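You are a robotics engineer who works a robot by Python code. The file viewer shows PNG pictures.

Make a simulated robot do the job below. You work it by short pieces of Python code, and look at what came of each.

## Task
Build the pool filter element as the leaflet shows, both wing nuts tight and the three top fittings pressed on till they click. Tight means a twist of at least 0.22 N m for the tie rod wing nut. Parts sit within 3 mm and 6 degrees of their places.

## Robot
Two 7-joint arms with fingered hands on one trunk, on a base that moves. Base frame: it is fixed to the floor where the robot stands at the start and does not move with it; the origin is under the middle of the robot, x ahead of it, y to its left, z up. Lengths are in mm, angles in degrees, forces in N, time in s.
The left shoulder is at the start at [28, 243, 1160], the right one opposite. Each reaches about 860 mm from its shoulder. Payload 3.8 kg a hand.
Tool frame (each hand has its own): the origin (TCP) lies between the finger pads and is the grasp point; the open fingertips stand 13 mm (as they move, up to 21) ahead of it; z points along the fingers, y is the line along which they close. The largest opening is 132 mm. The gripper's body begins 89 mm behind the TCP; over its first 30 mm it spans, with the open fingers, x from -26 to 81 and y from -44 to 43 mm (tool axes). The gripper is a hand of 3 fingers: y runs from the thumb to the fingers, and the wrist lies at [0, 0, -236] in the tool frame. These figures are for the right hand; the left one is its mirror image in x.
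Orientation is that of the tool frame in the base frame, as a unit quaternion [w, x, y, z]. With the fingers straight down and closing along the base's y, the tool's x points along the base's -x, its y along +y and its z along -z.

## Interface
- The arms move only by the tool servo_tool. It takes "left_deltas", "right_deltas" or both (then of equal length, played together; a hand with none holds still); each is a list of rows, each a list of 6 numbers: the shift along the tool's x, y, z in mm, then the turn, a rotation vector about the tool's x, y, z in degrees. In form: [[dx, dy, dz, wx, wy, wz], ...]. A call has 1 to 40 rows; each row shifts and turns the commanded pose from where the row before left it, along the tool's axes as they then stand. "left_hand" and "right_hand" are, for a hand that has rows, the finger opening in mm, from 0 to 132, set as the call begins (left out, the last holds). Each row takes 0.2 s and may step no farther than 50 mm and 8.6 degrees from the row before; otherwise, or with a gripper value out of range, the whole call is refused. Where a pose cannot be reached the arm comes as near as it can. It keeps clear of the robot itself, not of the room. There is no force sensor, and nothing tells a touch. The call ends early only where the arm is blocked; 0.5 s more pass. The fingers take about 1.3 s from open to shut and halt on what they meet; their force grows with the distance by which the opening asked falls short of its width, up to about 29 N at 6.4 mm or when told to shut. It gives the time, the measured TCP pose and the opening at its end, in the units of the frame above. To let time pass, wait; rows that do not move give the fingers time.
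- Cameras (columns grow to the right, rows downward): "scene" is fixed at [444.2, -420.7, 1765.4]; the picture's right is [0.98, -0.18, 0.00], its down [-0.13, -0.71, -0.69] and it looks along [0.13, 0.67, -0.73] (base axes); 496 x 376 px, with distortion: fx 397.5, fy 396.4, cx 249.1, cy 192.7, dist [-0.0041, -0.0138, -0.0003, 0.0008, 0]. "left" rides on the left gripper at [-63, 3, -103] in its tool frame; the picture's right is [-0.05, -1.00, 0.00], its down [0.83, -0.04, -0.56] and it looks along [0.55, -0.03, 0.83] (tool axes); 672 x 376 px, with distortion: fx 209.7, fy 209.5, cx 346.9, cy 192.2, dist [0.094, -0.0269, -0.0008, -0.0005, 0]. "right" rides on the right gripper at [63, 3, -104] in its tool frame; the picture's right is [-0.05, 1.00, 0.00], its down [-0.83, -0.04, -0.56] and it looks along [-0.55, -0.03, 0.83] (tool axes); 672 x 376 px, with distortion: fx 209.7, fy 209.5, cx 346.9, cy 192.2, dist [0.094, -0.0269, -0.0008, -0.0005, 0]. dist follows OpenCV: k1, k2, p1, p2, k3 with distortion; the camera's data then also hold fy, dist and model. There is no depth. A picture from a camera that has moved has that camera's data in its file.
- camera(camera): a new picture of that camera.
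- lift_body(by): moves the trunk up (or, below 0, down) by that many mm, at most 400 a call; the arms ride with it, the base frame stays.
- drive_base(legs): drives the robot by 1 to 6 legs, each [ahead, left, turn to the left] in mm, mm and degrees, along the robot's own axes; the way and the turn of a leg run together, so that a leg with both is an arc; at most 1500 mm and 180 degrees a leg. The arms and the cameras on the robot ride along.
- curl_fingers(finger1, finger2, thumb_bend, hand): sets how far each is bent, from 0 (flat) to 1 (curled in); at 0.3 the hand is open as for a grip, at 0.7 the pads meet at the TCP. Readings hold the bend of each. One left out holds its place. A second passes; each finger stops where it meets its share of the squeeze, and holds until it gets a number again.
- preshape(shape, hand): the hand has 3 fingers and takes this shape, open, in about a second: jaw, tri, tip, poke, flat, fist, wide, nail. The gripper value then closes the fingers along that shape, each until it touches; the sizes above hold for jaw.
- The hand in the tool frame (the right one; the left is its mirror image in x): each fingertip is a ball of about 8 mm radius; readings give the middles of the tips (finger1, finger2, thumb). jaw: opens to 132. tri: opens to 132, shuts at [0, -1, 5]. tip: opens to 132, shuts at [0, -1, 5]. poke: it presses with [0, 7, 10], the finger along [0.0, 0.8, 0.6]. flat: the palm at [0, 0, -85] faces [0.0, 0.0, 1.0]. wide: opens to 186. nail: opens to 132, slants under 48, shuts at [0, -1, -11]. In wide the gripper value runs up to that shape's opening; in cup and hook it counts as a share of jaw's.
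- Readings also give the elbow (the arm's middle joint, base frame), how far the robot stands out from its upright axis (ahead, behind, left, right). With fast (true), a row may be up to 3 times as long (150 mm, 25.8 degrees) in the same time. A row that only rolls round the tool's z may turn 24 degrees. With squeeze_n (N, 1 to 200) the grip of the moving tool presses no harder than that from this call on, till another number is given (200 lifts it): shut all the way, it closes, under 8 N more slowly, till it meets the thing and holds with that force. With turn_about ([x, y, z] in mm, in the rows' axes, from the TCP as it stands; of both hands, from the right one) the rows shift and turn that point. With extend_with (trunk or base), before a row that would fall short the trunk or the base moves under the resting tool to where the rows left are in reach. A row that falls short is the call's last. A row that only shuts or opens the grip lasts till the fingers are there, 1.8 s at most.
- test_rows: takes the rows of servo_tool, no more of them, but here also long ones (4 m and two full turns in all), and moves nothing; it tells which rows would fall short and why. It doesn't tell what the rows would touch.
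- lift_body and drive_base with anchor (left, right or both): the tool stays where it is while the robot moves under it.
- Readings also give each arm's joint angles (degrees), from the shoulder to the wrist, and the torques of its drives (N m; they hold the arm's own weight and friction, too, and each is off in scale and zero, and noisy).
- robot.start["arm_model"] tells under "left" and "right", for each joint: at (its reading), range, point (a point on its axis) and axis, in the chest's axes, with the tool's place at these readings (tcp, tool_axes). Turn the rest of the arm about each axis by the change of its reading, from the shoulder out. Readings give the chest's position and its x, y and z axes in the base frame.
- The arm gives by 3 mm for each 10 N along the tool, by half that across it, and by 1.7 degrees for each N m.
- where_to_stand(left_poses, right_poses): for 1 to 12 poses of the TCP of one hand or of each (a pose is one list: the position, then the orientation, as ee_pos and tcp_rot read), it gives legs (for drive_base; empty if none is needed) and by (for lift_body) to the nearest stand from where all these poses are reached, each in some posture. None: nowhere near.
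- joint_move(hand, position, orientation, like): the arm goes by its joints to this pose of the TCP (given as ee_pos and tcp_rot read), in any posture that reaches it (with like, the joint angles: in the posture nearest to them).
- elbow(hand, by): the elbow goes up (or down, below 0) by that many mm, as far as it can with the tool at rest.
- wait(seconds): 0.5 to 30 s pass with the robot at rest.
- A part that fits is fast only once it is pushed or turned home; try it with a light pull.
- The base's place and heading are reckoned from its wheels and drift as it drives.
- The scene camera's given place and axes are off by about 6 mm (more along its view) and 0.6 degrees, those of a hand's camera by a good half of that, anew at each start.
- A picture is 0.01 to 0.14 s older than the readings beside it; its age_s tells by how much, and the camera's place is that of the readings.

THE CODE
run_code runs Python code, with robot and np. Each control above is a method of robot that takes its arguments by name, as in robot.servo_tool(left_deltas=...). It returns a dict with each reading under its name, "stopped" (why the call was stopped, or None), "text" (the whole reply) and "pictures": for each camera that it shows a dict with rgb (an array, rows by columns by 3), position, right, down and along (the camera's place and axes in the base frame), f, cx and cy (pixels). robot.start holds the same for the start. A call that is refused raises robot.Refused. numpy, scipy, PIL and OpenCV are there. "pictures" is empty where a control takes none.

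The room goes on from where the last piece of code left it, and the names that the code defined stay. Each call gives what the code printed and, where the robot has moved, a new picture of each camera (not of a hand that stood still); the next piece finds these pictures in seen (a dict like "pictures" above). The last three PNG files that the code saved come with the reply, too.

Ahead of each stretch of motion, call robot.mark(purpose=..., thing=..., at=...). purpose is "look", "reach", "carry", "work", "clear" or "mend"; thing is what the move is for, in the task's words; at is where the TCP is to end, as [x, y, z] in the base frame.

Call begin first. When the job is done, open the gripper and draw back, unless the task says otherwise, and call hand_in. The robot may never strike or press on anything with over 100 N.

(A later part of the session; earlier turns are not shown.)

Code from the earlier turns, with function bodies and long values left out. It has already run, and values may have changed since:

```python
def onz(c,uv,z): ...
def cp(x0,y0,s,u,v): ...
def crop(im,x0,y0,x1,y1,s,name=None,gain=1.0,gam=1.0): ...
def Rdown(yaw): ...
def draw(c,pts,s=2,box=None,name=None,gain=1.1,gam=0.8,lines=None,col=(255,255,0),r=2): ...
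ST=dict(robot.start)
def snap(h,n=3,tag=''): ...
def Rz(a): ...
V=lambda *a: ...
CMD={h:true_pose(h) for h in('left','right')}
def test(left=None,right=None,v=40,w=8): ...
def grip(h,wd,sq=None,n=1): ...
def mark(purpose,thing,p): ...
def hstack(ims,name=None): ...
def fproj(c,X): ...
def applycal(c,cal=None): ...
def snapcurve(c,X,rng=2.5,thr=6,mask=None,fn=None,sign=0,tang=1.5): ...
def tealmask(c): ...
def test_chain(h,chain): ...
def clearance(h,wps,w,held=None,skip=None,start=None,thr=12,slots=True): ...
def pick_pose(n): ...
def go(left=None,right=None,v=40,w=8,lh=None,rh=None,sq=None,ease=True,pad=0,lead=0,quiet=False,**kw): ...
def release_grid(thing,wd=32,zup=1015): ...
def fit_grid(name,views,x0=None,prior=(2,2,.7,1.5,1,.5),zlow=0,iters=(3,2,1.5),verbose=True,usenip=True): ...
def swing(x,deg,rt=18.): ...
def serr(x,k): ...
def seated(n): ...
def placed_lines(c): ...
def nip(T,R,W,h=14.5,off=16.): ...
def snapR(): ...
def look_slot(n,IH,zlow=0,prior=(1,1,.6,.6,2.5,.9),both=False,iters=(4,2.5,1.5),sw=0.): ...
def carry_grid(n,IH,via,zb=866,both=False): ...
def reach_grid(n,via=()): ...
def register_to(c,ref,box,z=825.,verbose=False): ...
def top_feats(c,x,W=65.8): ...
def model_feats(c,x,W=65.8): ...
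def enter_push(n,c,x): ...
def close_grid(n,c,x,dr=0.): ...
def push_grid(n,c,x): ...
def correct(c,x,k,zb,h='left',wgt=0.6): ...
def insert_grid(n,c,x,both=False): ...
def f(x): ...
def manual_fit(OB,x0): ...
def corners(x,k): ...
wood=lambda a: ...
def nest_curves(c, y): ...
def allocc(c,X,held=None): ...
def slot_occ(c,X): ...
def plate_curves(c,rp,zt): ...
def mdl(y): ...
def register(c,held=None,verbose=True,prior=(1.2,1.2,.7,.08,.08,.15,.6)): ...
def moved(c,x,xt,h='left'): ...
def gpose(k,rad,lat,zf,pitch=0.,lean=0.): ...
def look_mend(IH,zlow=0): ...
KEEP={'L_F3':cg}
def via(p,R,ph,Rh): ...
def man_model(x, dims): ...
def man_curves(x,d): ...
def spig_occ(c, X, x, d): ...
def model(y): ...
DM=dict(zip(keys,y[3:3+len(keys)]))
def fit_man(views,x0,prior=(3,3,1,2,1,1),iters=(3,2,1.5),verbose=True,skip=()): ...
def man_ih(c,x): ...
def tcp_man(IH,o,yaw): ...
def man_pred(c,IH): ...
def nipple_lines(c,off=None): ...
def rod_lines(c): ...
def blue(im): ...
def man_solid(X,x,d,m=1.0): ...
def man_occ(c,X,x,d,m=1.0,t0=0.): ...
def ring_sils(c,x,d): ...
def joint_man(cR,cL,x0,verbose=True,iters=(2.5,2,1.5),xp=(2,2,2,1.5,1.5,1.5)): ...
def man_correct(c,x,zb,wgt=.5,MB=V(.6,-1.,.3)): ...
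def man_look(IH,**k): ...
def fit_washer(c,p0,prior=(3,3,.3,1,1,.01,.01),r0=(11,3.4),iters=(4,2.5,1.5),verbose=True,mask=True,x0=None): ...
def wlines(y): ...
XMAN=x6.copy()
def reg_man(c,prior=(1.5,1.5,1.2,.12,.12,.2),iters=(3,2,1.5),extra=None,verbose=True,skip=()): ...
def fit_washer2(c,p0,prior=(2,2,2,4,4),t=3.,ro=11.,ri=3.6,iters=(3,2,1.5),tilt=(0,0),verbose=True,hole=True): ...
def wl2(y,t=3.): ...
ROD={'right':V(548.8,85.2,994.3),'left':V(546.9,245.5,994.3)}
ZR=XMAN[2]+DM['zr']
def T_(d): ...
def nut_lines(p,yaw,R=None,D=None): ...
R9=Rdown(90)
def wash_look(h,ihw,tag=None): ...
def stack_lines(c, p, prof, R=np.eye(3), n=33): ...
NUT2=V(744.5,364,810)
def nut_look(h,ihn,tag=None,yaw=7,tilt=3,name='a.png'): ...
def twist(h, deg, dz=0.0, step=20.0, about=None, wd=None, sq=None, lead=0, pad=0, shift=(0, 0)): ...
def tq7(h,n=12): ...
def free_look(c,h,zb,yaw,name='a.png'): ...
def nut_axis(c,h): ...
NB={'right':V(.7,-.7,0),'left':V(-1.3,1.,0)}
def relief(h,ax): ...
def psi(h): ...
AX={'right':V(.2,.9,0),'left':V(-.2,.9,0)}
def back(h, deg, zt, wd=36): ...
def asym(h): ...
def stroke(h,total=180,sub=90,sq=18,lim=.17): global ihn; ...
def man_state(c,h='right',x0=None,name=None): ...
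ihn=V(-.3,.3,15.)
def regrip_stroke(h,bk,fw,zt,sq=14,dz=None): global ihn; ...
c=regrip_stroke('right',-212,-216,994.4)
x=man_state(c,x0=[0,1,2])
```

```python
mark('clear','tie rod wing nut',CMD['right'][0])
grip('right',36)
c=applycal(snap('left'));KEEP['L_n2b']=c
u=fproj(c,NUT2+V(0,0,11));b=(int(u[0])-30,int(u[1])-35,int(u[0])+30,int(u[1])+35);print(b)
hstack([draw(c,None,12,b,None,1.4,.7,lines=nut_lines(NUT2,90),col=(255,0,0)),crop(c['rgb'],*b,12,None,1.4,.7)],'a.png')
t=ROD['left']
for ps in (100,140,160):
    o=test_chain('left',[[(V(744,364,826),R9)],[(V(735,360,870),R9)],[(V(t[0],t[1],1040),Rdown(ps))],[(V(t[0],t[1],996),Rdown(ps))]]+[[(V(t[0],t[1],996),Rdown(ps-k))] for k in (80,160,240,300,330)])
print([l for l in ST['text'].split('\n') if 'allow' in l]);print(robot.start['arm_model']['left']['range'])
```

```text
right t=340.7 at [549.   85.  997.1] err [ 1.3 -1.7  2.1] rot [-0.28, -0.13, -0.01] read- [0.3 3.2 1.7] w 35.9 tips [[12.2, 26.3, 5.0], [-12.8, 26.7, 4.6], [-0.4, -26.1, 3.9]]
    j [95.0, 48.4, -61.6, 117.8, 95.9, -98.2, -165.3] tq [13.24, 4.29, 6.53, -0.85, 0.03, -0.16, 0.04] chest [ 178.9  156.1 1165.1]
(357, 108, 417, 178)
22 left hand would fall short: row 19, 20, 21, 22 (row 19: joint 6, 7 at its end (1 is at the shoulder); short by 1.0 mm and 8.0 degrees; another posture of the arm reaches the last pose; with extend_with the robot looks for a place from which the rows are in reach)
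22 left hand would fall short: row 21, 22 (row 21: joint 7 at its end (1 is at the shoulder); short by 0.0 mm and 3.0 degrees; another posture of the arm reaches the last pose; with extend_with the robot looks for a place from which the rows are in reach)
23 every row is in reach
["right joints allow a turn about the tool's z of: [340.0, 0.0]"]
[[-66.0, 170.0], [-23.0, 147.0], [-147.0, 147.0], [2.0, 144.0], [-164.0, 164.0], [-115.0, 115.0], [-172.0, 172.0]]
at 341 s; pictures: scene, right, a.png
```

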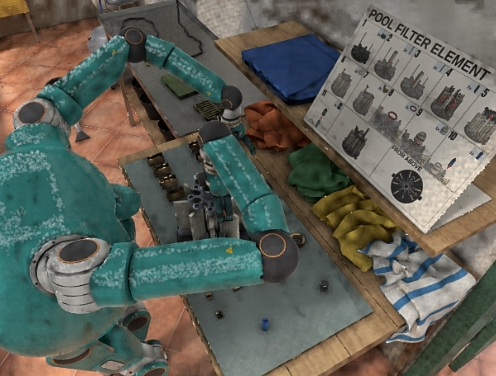

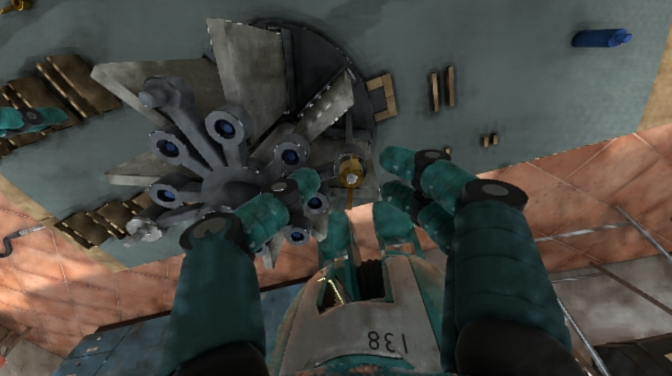

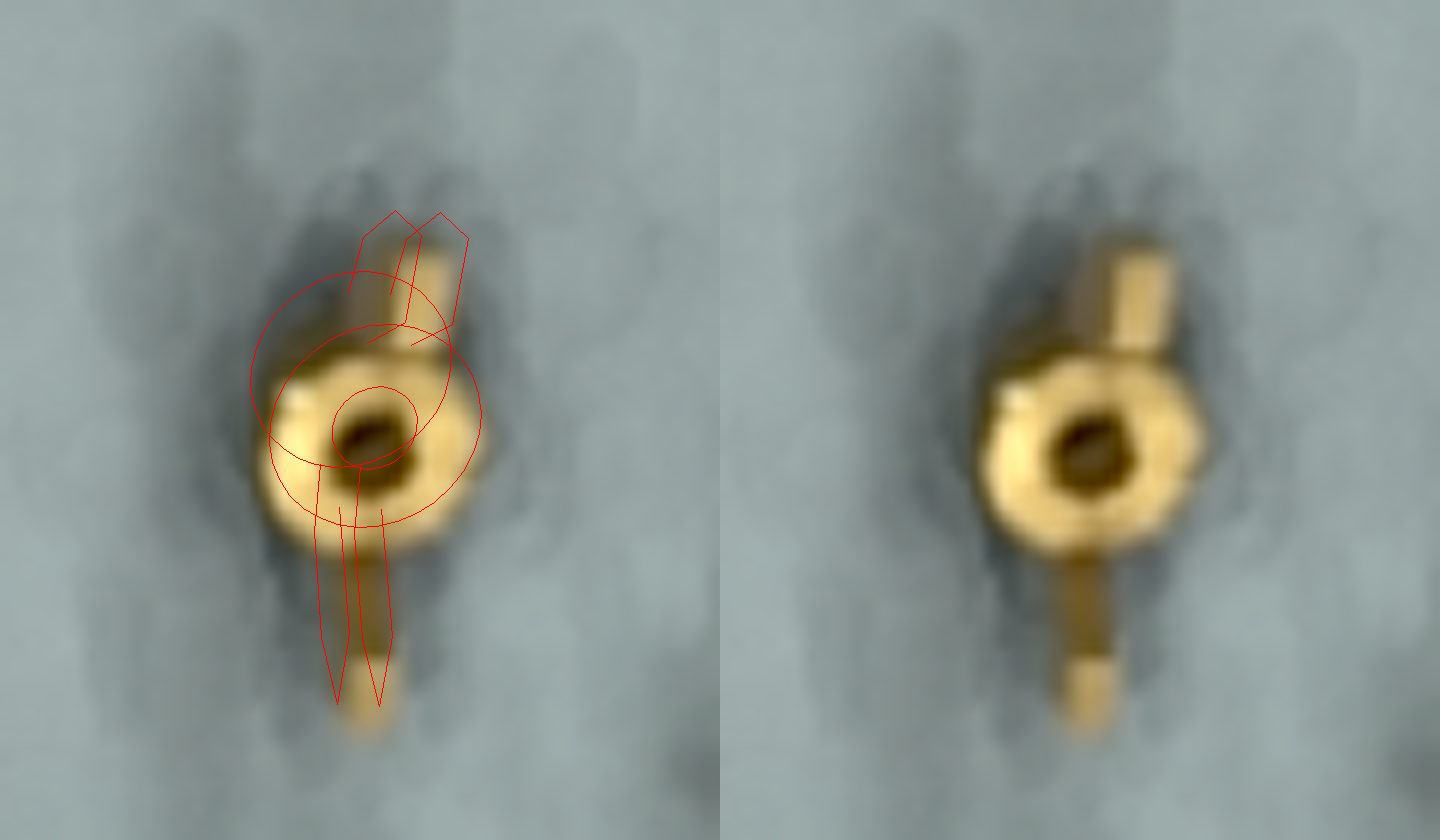

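```python
top=onz(c,cp(357,108,12,372,455),821.3);a=onz(c,cp(357,108,12,368,735),832);b_=onz(c,cp(357,108,12,426,252),832)
yw=np.degrees(np.arctan2(*(b_-a)[[1,0]]));print(top,a,b_,yw)
NUT2=V(top[0],top[1],810);Rn=Rdown(yw);tg=NUT2+V(0,0,16.2)-Rn@V(0,1.5,0);e=V(-.5,.2,0)
bb=clearance('left',[(V(tg[0]-2,tg[1],862),Rn,10),(tg,Rn)],30,thr=30);assert min(bb.values())>2
mark('reach','tie rod wing nut',tg)
go(left=[(V(tg[0]-2,tg[1],862)-e,Rn,10),(tg-e,Rn)],lh=30,v=12,lead=2)
c=applycal(snap('left'));KEEP['L_n2c']=c
u=fproj(c,NUT2+V(0,0,11));b=(int(u[0])-55,int(u[1])-45,int(u[0])+55,int(u[1])+45)
hstack([draw(c,None,7,b,None,1.6,.7,lines=nut_lines(NUT2,yw),col=(255,0,0)),crop(c['rgb'],*b,7,None,1.6,.7)],'a.png');print(b)
print((NUT2-c['tool'][0])@c['tool'][1])
```

```text
[744.7 362.  821.3] [745.6 345.2 832. ] [743.5 379.5 832. ] 93.49426229779138
clear: {'hand-holdF1': 6.0, 'hand-shelf': 13.5}
left t=345.2 at [746.8 363.3 827.1] err [0.1 1.5 0.9] rot [-0.21, -0.27, 0.04] read- [ 0.4  0.6 -0.4] w 29.1 tips [[-11.5, 23.5, 5.1], [10.9, 22.9, 6.0], [-0.5, -24.8, 3.6]]
    j [104.6, 46.2, -114.1, 71.8, -66.3, 57.5, 41.3] tq [16.45, 4.67, 3.34, -2.65, -0.22, 0.16, -0.06] chest [ 178.7  156.1 1165.2]
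(295, 128, 405, 218)
[ 1.2  2.3 17.1]
at 345 s; pictures: scene, left, a.png
```

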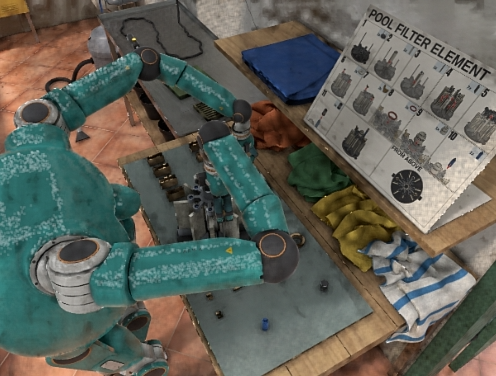

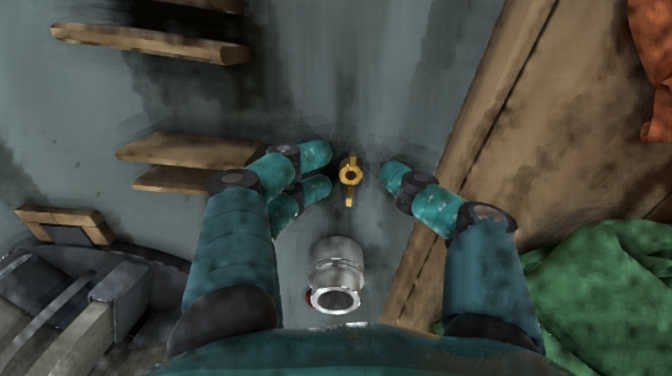

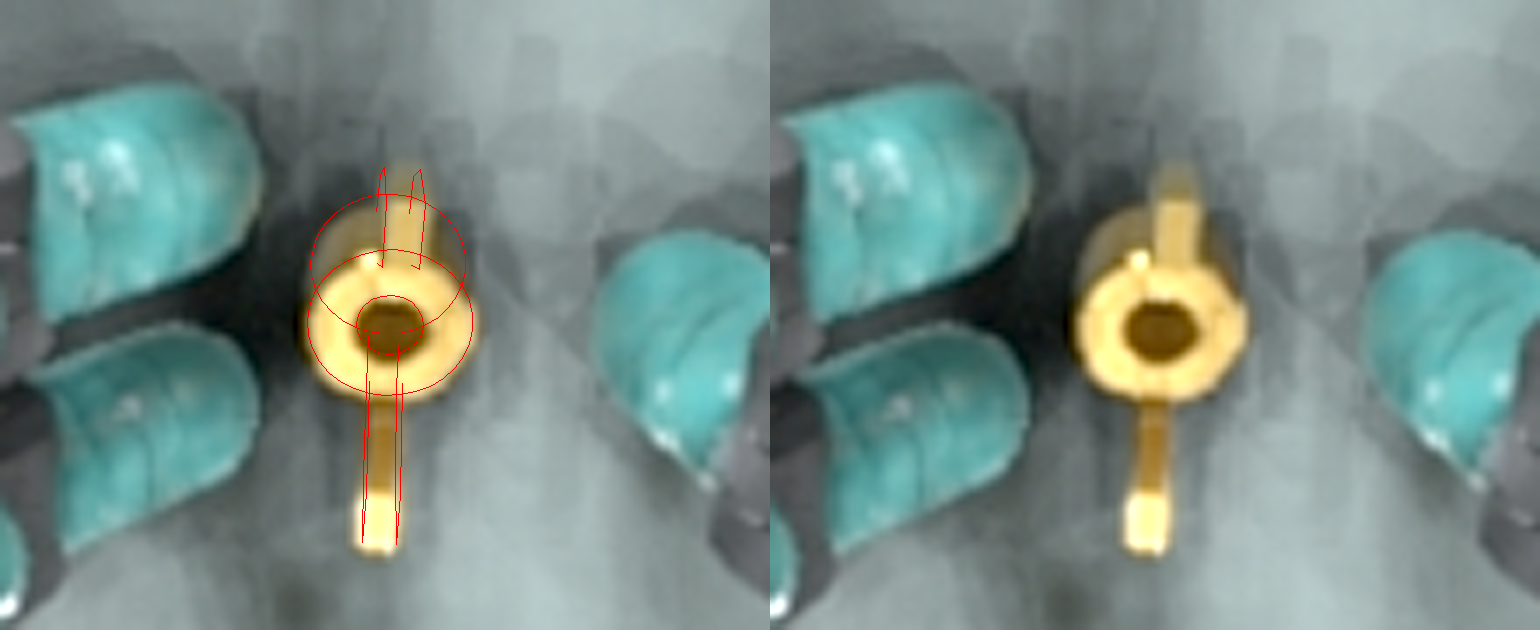

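```python
p,R=CMD['left']
go(left=[(p+R@V(1.4,.4,.5),R)],lh=0,sq=14,pad=6,v=10)
c=applycal(snap('left'));KEEP['L_n2d']=c
hstack([draw(c,None,7,b,None,1.6,.7,lines=nut_lines(NUT2,yw),col=(255,0,0)),crop(c['rgb'],*b,7,None,1.6,.7)],'a.png')
```

```text
left t=347.0 at [745.7 361.5 827. ] err [-0.7  1.1  1.3] rot [-0.08, -0.06, 0.1] read- [-0.3  0.3 -1. ] w 4.6 tips [[-12.1, 9.9, 5.3], [12.3, 11.8, 5.1], [-0.1, -10.5, 3.9]]
    j [104.7, 46.1, -114.1, 71.8, -66.4, 57.6, 41.6] tq [16.33, 4.93, 3.57, -1.63, -0.16, -0.25, -0.09] chest [ 178.7  156.1 1165.1]
at 347 s; pictures: scene, left, a.png
```

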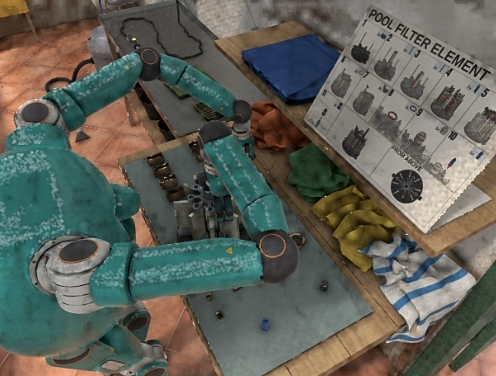

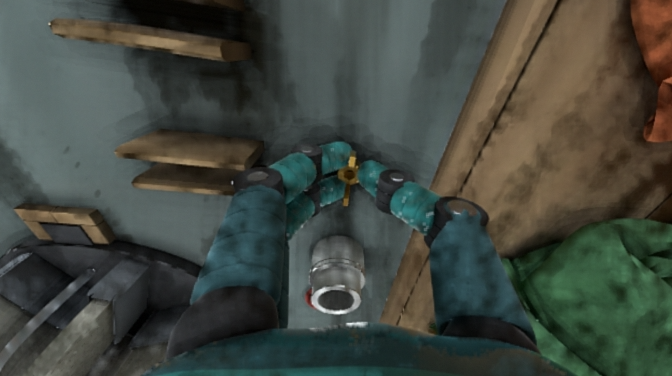

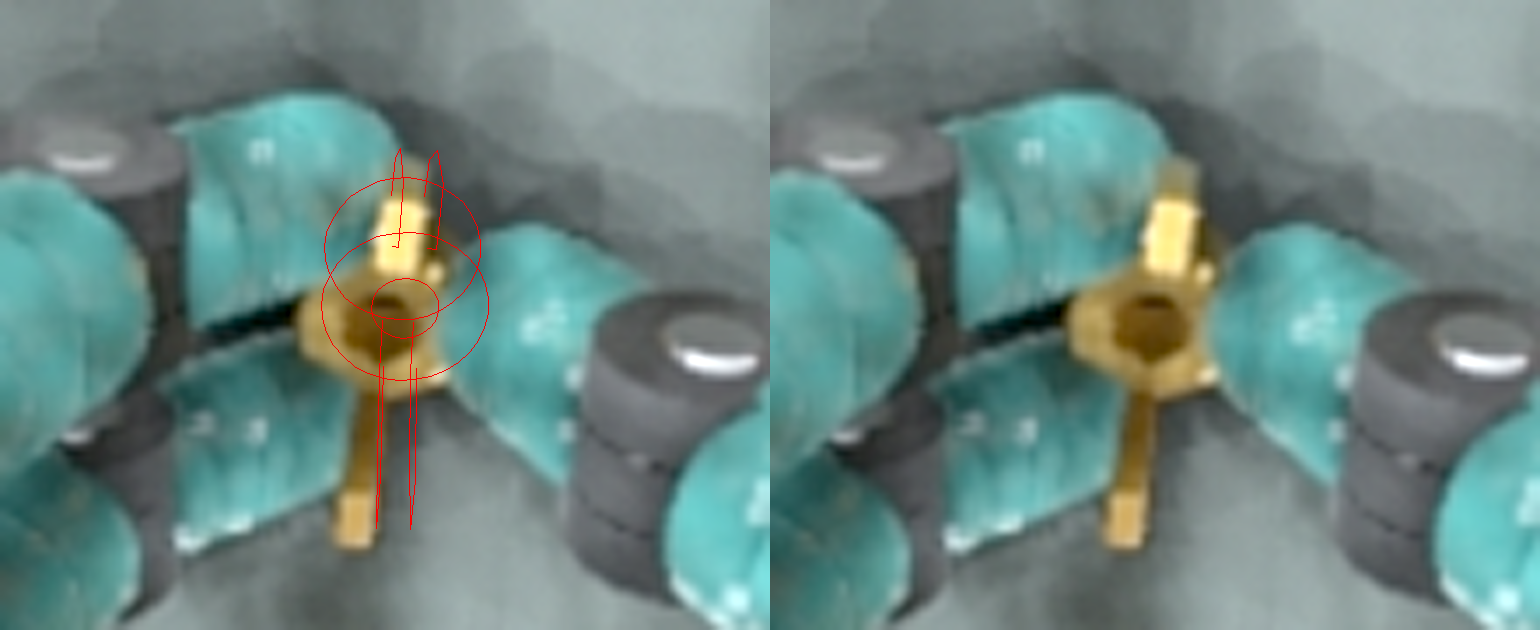

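```python
pc,Rc=c['tool'];top=onz(c,cp(295,128,7,383,328),821.3);print((top-pc)@Rc)
ihn=(top-pc)@Rc+V(0,-.4,11.3)
Rs=Rdown(174);ph=ROD['left']+V(0,0,6)-Rs@ihn;e=V(-1.3,1.2,.8)
p,R=CMD['left']
WL=[(V(p[0]-6,p[1],862),R,14),(V(660,340,985),Rdown(130),45),(V(ph[0]+5,ph[1]+5,1040)-e,Rdown(168),14),(ph-e,Rs)]
bb=clearance('left',WL,10,thr=25)
o=test(left=WL,v=40,w=8.4)
assert 'every row' in o['text'] and min(bb.values())>2
mark('carry','tie rod wing nut',ph-V(0,0,16))
go(left=WL,v=40,w=8.4)
print([l for l in ST['text'].split('\n') if 'allow' in l])
c=nut_look('left',ihn,'L_n2e',yaw=4,tilt=2)
```

```text
[1.6 2.8 5.7]
clear: {'hand-holdF1': 11.0, 'hand-rodL': 12.0, 'hand-shelf': 16.6}
12 rows: every row is in reach
left fingertips at the last pose, as now bent (base frame): [[436.0, 389.0, 1011.0], [460.0, 392.0, 1011.0], [444.0, 411.0, 1012.0]]
left t=349.9 at [ 545.9  246.6 1017.4] err [-0.9 -0.2  0.9] rot [0.08, -0.02, 0.16] read- [-0.1  1.  -1.8] w 4.3 tips [[-12.1, 9.9, 5.3], [12.3, 11.8, 5.1], [-0.1, -10.5, 3.9]]
    j [147.1, 51.2, -123.5, 119.7, -53.6, 54.0, 154.1] tq [12.29, 2.77, 2.96, -2.54, 0.06, 0.16, -0.02] chest [ 178.8  156.2 1165.4]
["left joints allow a turn about the tool's z of: [340.0, -40.0]"]
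reg_man left [-0.84, -0.75, 0.31, 0.06, 0.02, -0.13]
nut bottom (if not slipped) - rod tip [-0.5 -2.1  6.4]  above washer 20.5
(314, 130, 384, 215)
at 350 s; pictures: scene, left, a.png
```

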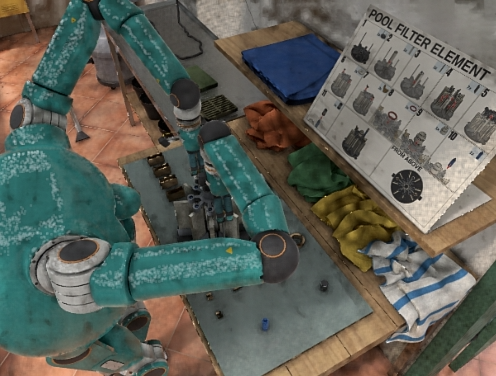

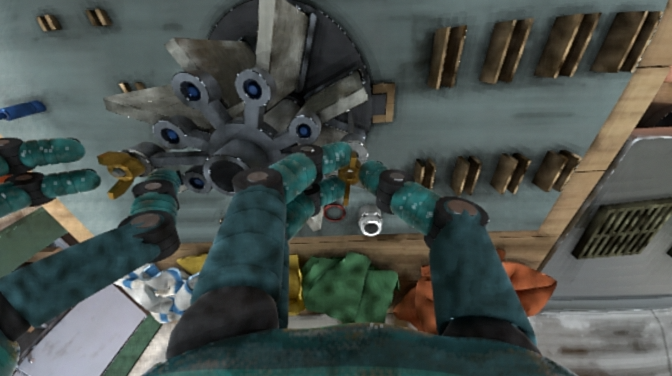

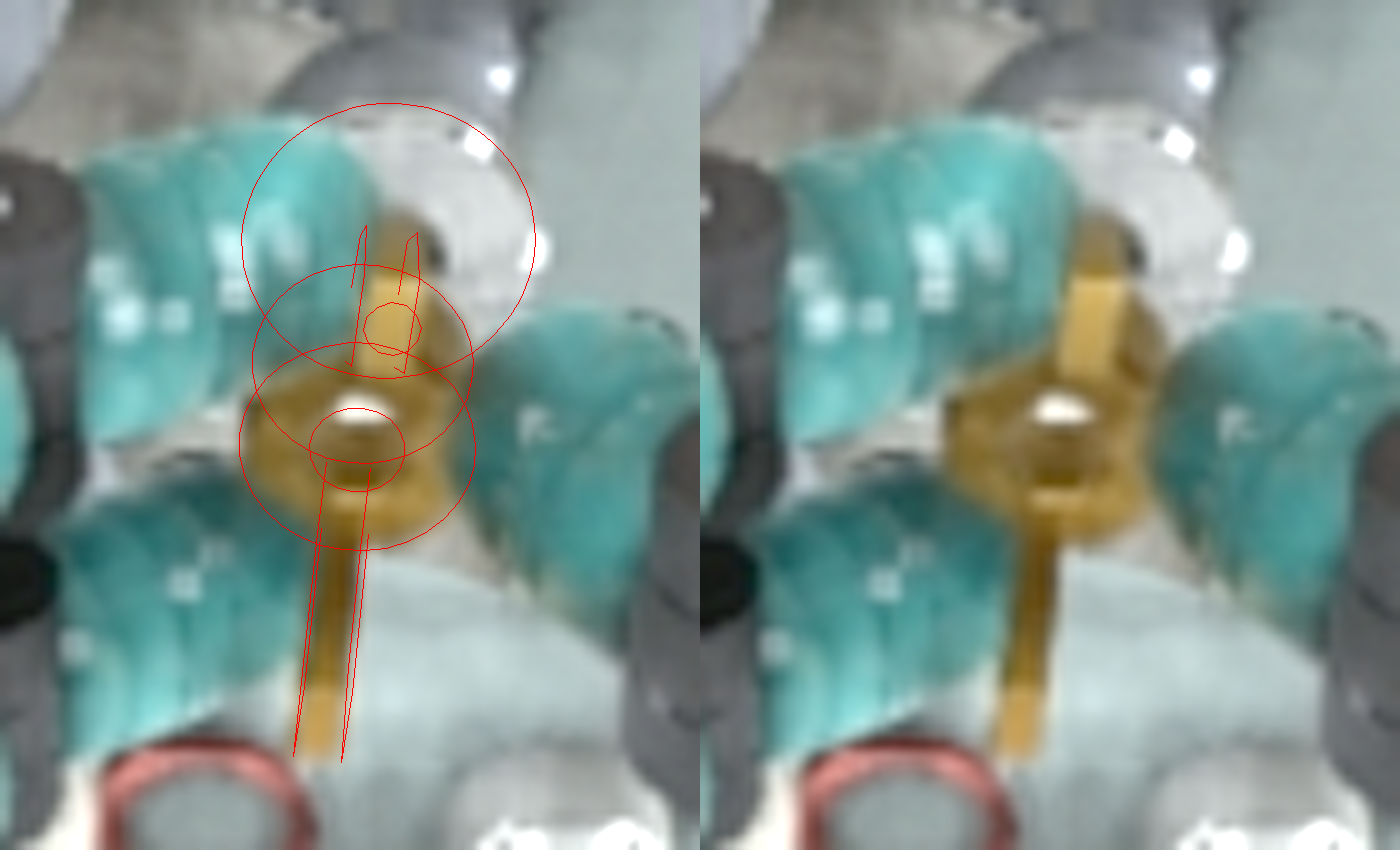

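```python
p,R=CMD['left']
go(left=[(p+V(.4,1.8,-3.5),R,1.5),(p+V(.4,1.8,-10.5),R)],v=4)
c=nut_look('left',ihn,'L_n2f',yaw=4,tilt=2)
r=applycal(snap('right'));u=fproj(r,ROD['left']);crop(r['rgb'],int(u[0])-45,int(u[1])-45,int(u[0])+55,int(u[1])+35,9,'b.png',1.8,.7);
```

```text
left t=351.1 at [ 547.2  249.3 1005.6] err [-0.   0.6 -0.4] rot [0.08, 0.02, 0.07] read- [-0.5 -0.5  0. ] w 4.5 tips [[-12.1, 9.9, 5.3], [12.3, 11.8, 5.1], [-0.1, -10.5, 3.9]]
    j [146.0, 50.7, -124.3, 120.0, -54.9, 52.6, 154.5] tq [12.58, 2.63, 3.12, -2.57, 0.01, 0.02, -0.01] chest [ 178.8  156.2 1165.4]
reg_man left [-1.09, -1.41, 0.98, 0.02, -0.05, -0.0]
nut bottom (if not slipped) - rod tip [ 0.6 -0.2 -4.7]  above washer 9.3
(314, 130, 384, 215)
at 351 s; pictures: scene, left, a.png, b.png
```

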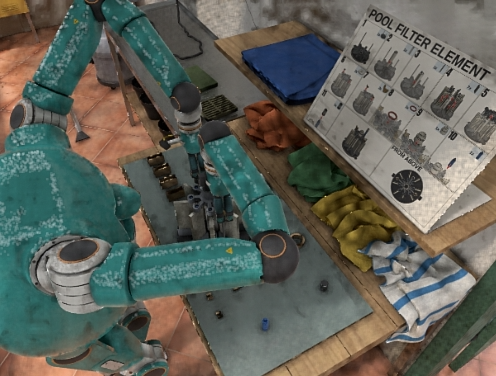

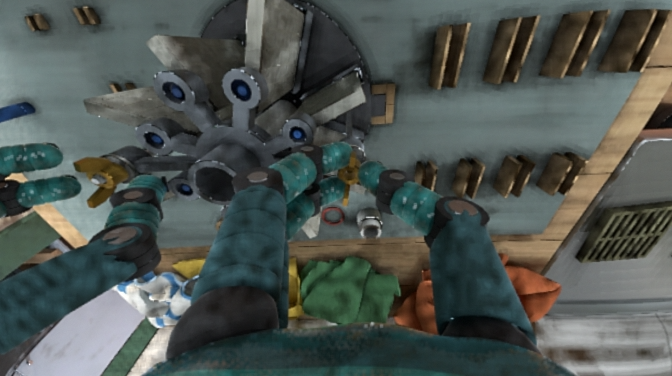

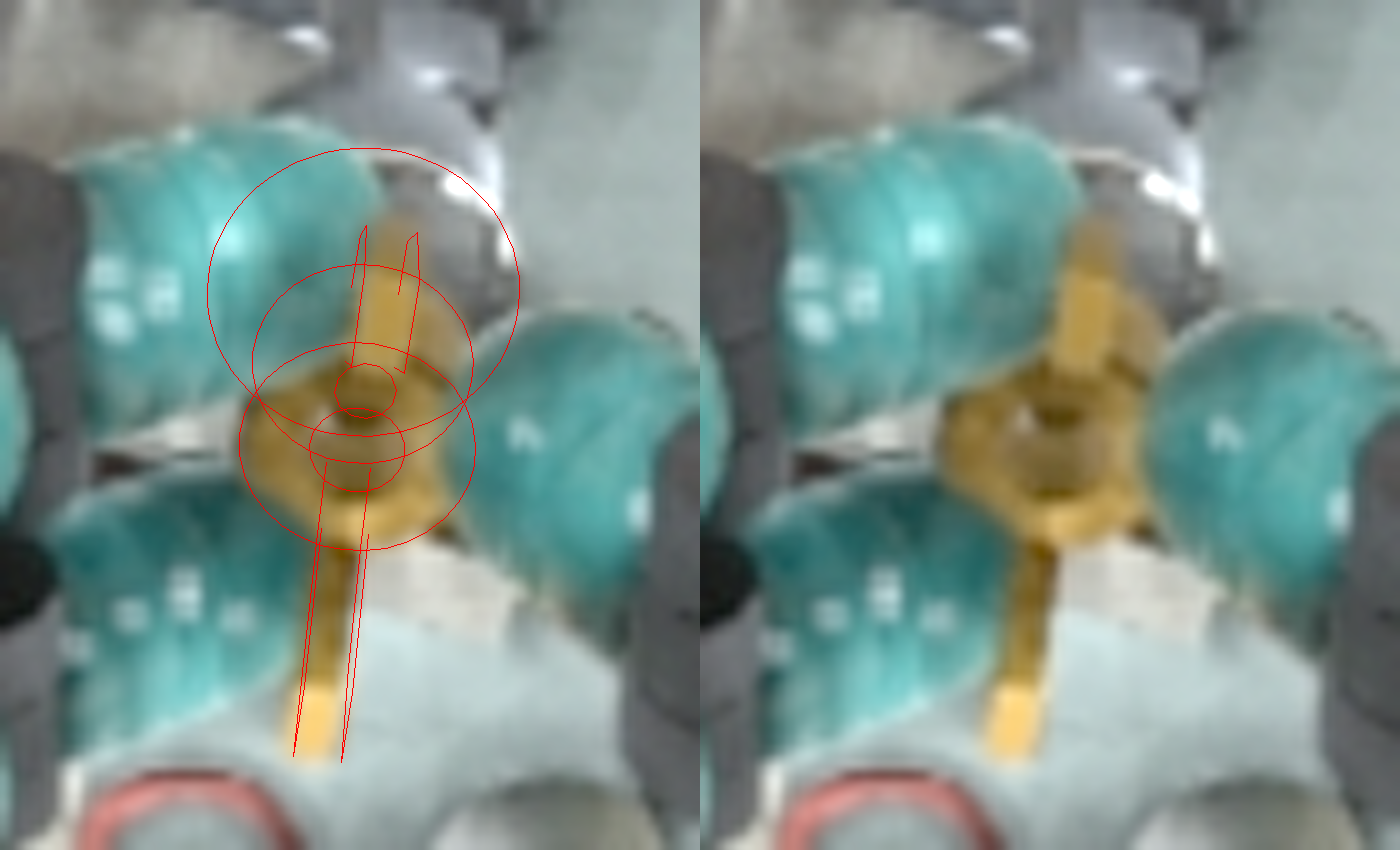

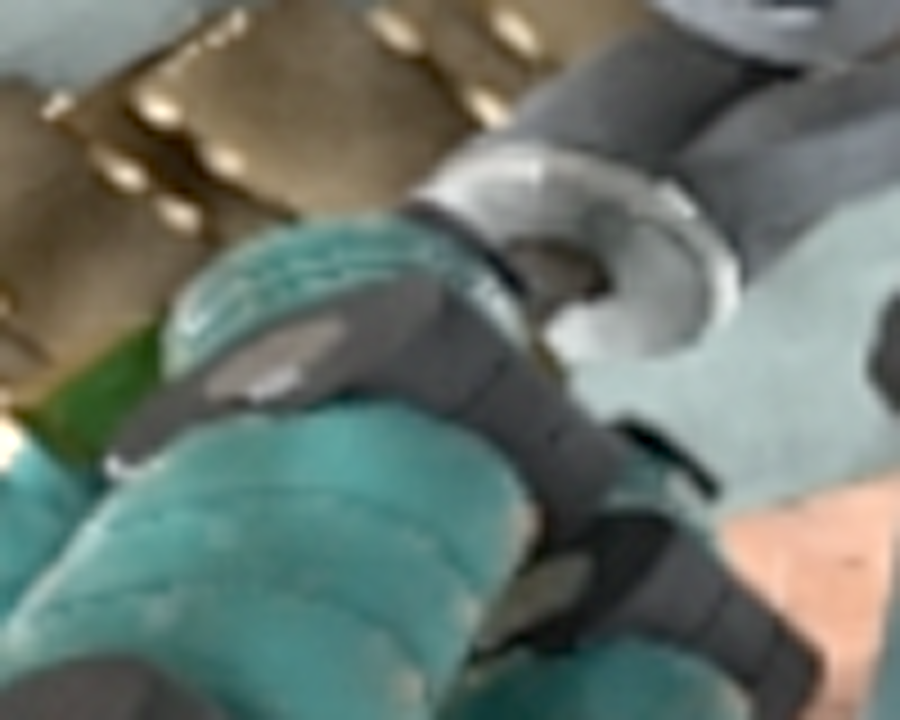

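```python
p,R=CMD['left']
go(left=[(p+V(-.3,0,-7.6),R)],v=3)
c=nut_look('left',ihn,'L_n2g',yaw=4,tilt=1,name='b.png')
ax=nut_axis(c,'left');print(ax)
NB['left']=V(-1.4,-.6,0);ihn=V(.5*(ax[0]+ihn[0]),.5*(ax[1]+ihn[1]),16.4)
mark('work','tie rod wing nut',CMD['left'][0]+V(0,0,-3))
twist('left',334,.9,step=22)
c=nut_look('left',ihn,'L_n2h',yaw=0,tilt=0)
```

```text
left t=352.4 at [546.9 247.8 999.9] err [-0.  -0.9  1.5] rot [-0.01, -0.06, 0.16] read- [ 1.   0.8 -0.9] w 4.9 tips [[-12.1, 9.9, 5.3], [12.3, 10.6, 5.5], [-0.1, -10.5, 3.9]]
    j [145.5, 50.3, -124.7, 120.3, -55.7, 51.5, 155.1] tq [11.1, 2.08, 2.51, -1.77, 0.03, 0.27, 0.02] chest [ 178.6  156.  1165.4]
reg_man left [-0.8, -0.09, 0.6, 0.03, -0.01, -0.13]
nut bottom (if not slipped) - rod tip [  0.6  -0.4 -10.8]  above washer 3.3
(314, 130, 384, 215)
[1.  2.1 0. ]
left t=356.3 at [544.1 247.7 997.8] err [-1.9 -0.3  0.3] rot [-0.25, -0.32, 0.07] read- [0.2 0.6 0.1] w 3.9 tips [[-12.3, 8.5, 5.3], [12.3, 10.6, 5.5], [-0.1, -10.5, 3.9]]
    j [112.8, 58.0, -84.3, 121.5, -75.6, 79.5, -164.4] tq [12.01, 4.36, 3.97, -0.84, -0.32, 0.19, -0.1] chest [ 178.8  156.2 1164.9]
reg_man left [0.9, -1.58, 0.96, 0.07, -0.03, -0.14]
nut bottom (if not slipped) - rod tip [  0.1  -1.1 -11.9]  above washer 2.2
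(315, 130, 385, 215)
at 356 s; pictures: scene, left, b.png, a.png
```

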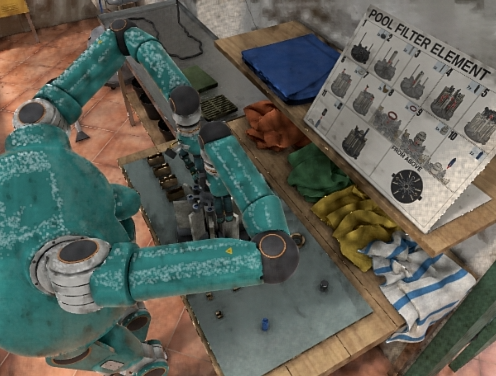

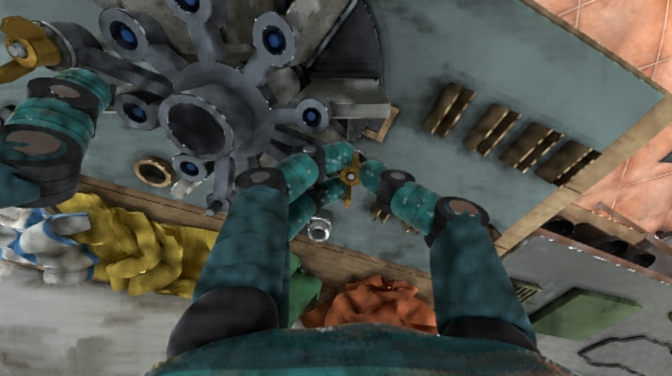

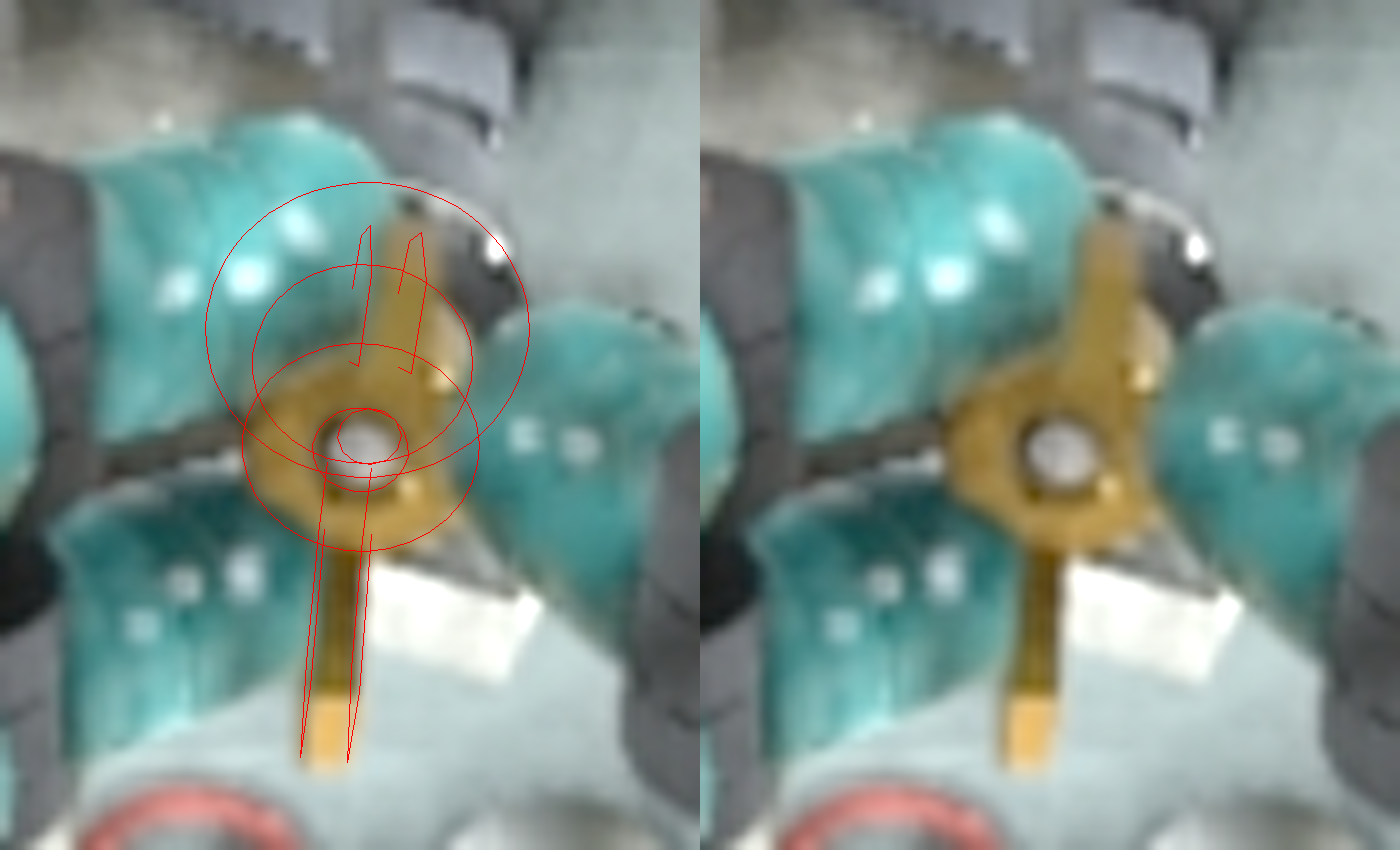

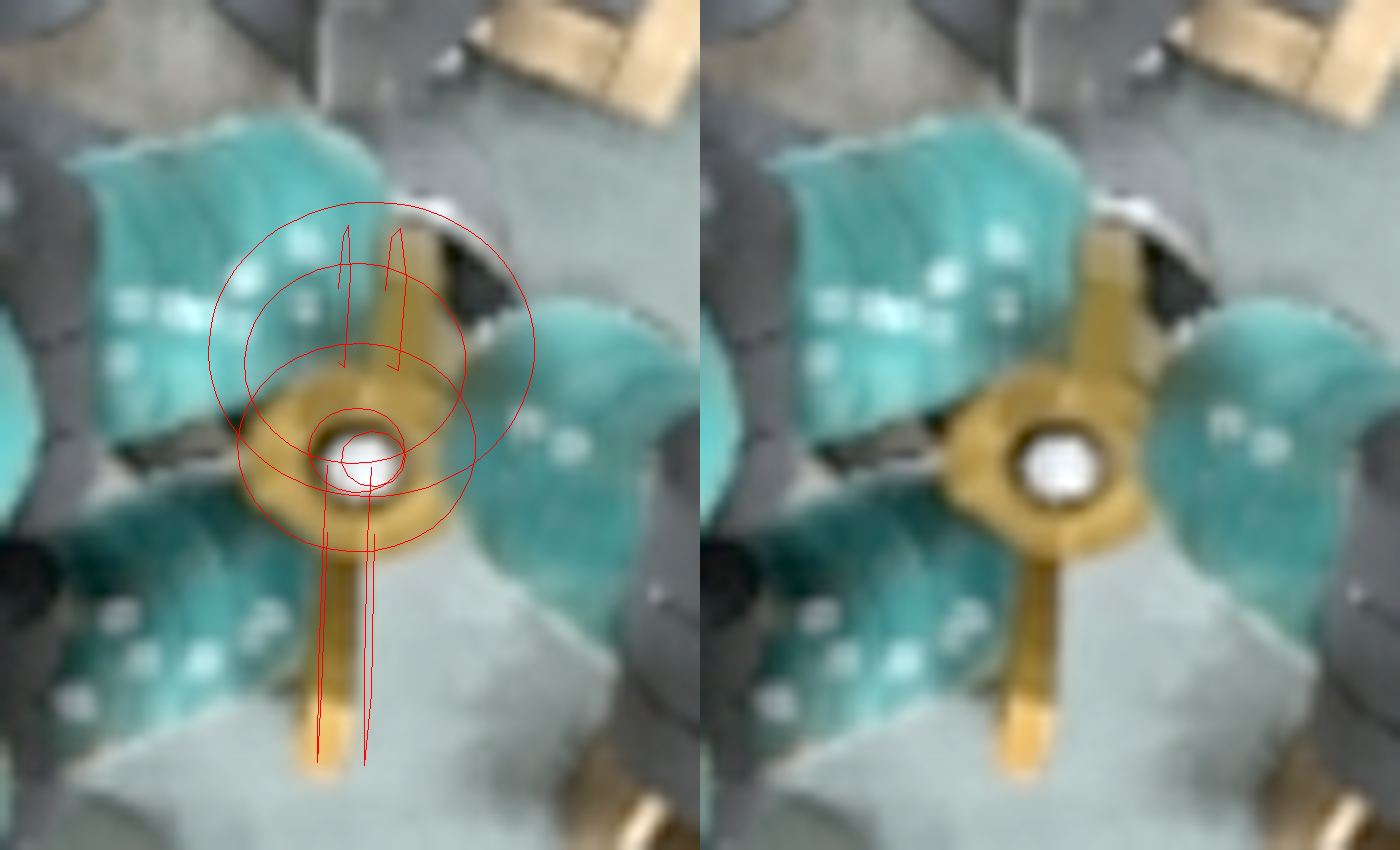

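```python
AX['left']=V(.6,2.0,0);NB['left']=V(-1.2,-.8,0)
p,R=CMD['left'];o=test_chain('left',[[(p,Rz(k)@R)] for k in (90,180,270,348)]+[[(p,Rz(k)@R)] for k in (270,180,90,0)])
assert 'every row' in o['text']
def long_cycle(h,bk,fw,zt,sq=14,tag=None):
    global ihn
    back(h,bk,zt)
    c=applycal(snap(h));reg_man(c,verbose=False);ax=nut_axis(c,h);print('axis in hand',np.round(ax,1));KEEP[tag+'f']=c
    ihn=V(.5*ax[0]+.5*AX[h][0],AX[h][1],15.)
    twist(h,fw,fw/360,wd=0,sq=sq,lead=4,step=22,shift=relief(h,ihn*V(1,1,0)))
    print('   t7',ST[h+'_joint torques'][6],'asym',round(asym(h),1))
long_cycle('left',348,348,997.3,tag='L_c1')
c=nut_look('left',ihn,'L_n2i',yaw=-6,tilt=0,name='b.png')
if abs(ST['left_joint torques'][6])<.17 and not ST.get('stopped'):
    long_cycle('left',348,348,996.3,tag='L_c2')
    c=nut_look('left',ihn,'L_n2j',yaw=-18,tilt=0)
```

```text
32 every row is in reach
left t=361.4 at [546.1 248.2 996.2] err [-1.1  0.  -1.1] rot [0.18, -0.06, 0.55] read- [1.3 0.4 0.6] w 35.2 tips [[-11.7, 25.2, 4.9], [12.1, 26.5, 4.4], [0.0, -27.1, 4.3]]
    j [147.0, 49.0, -126.8, 120.2, -54.2, 49.8, 168.4] tq [11.97, 2.64, 3.13, -2.77, 0.08, 0.14, -0.08] chest [ 178.9  156.1 1165.4]
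axis in hand [-0.6  1.2  0. ]
left t=367.0 at [548.8 248.3 994.9] err [ 1.4  0.1 -1.4] rot [0.1, -0.16, 0.08] read- [-1.   0.8 -0. ] w 4.6 tips [[-11.7, 10.7, 4.8], [11.5, 7.4, 3.9], [-0.5, -10.7, 4.2]]
    j [112.4, 57.8, -84.1, 121.0, -75.9, 80.0, -164.8] tq [12.34, 2.97, 3.87, -1.19, -0.07, 0.21, -0.05] chest [ 178.7  156.3 1163.1]
   t7 -0.05 asym 3.3
reg_man left [-0.73, -1.55, 1.14, 0.14, 0.02, 0.1]
nut bottom (if not slipped) - rod tip [  1.9  -0.6 -13.3]  above washer 0.8
(315, 129, 385, 214)
left t=372.1 at [547.8 248.9 994.8] err [ 0.6  0.7 -1.5] rot [-0.07, -0.17, 0.54] read- [-0.7 -0.  -0.6] w 35.9 tips [[-12.1, 26.4, 4.4], [12.2, 25.5, 4.4], [0.2, -27.2, 3.8]]
    j [146.3, 49.7, -126.0, 120.5, -55.4, 50.1, 169.3] tq [12.16, 2.47, 2.85, -2.84, 0.05, 0.13, -0.04] chest [ 178.7  156.4 1163.1]
axis in hand [-1.5  2.3  0. ]
left t=377.8 at [548.4 249.4 994.6] err [ 0.5  1.1 -0.7] rot [0.11, -0.19, 0.34] read- [ 0.6 -0.2 -1. ] w 5.6 tips [[-12.2, 14.3, 4.7], [11.2, 8.2, 5.4], [0.0, -9.0, 3.5]]
    j [112.5, 58.0, -84.3, 121.1, -76.0, 79.8, -164.6] tq [13.97, 3.49, 6.3, -0.93, 0.21, -0.54, -0.03] chest [ 179.3  156.5 1162.7]
   t7 -0.03 asym 6.1
reg_man left [-0.04, -1.46, 0.2, 0.02, 0.03, -0.15]
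nut bottom (if not slipped) - rod tip [  1.8   0.5 -14.5]  above washer -0.4
(315, 129, 385, 214)
at 378 s; pictures: scene, left, b.png, a.png
```

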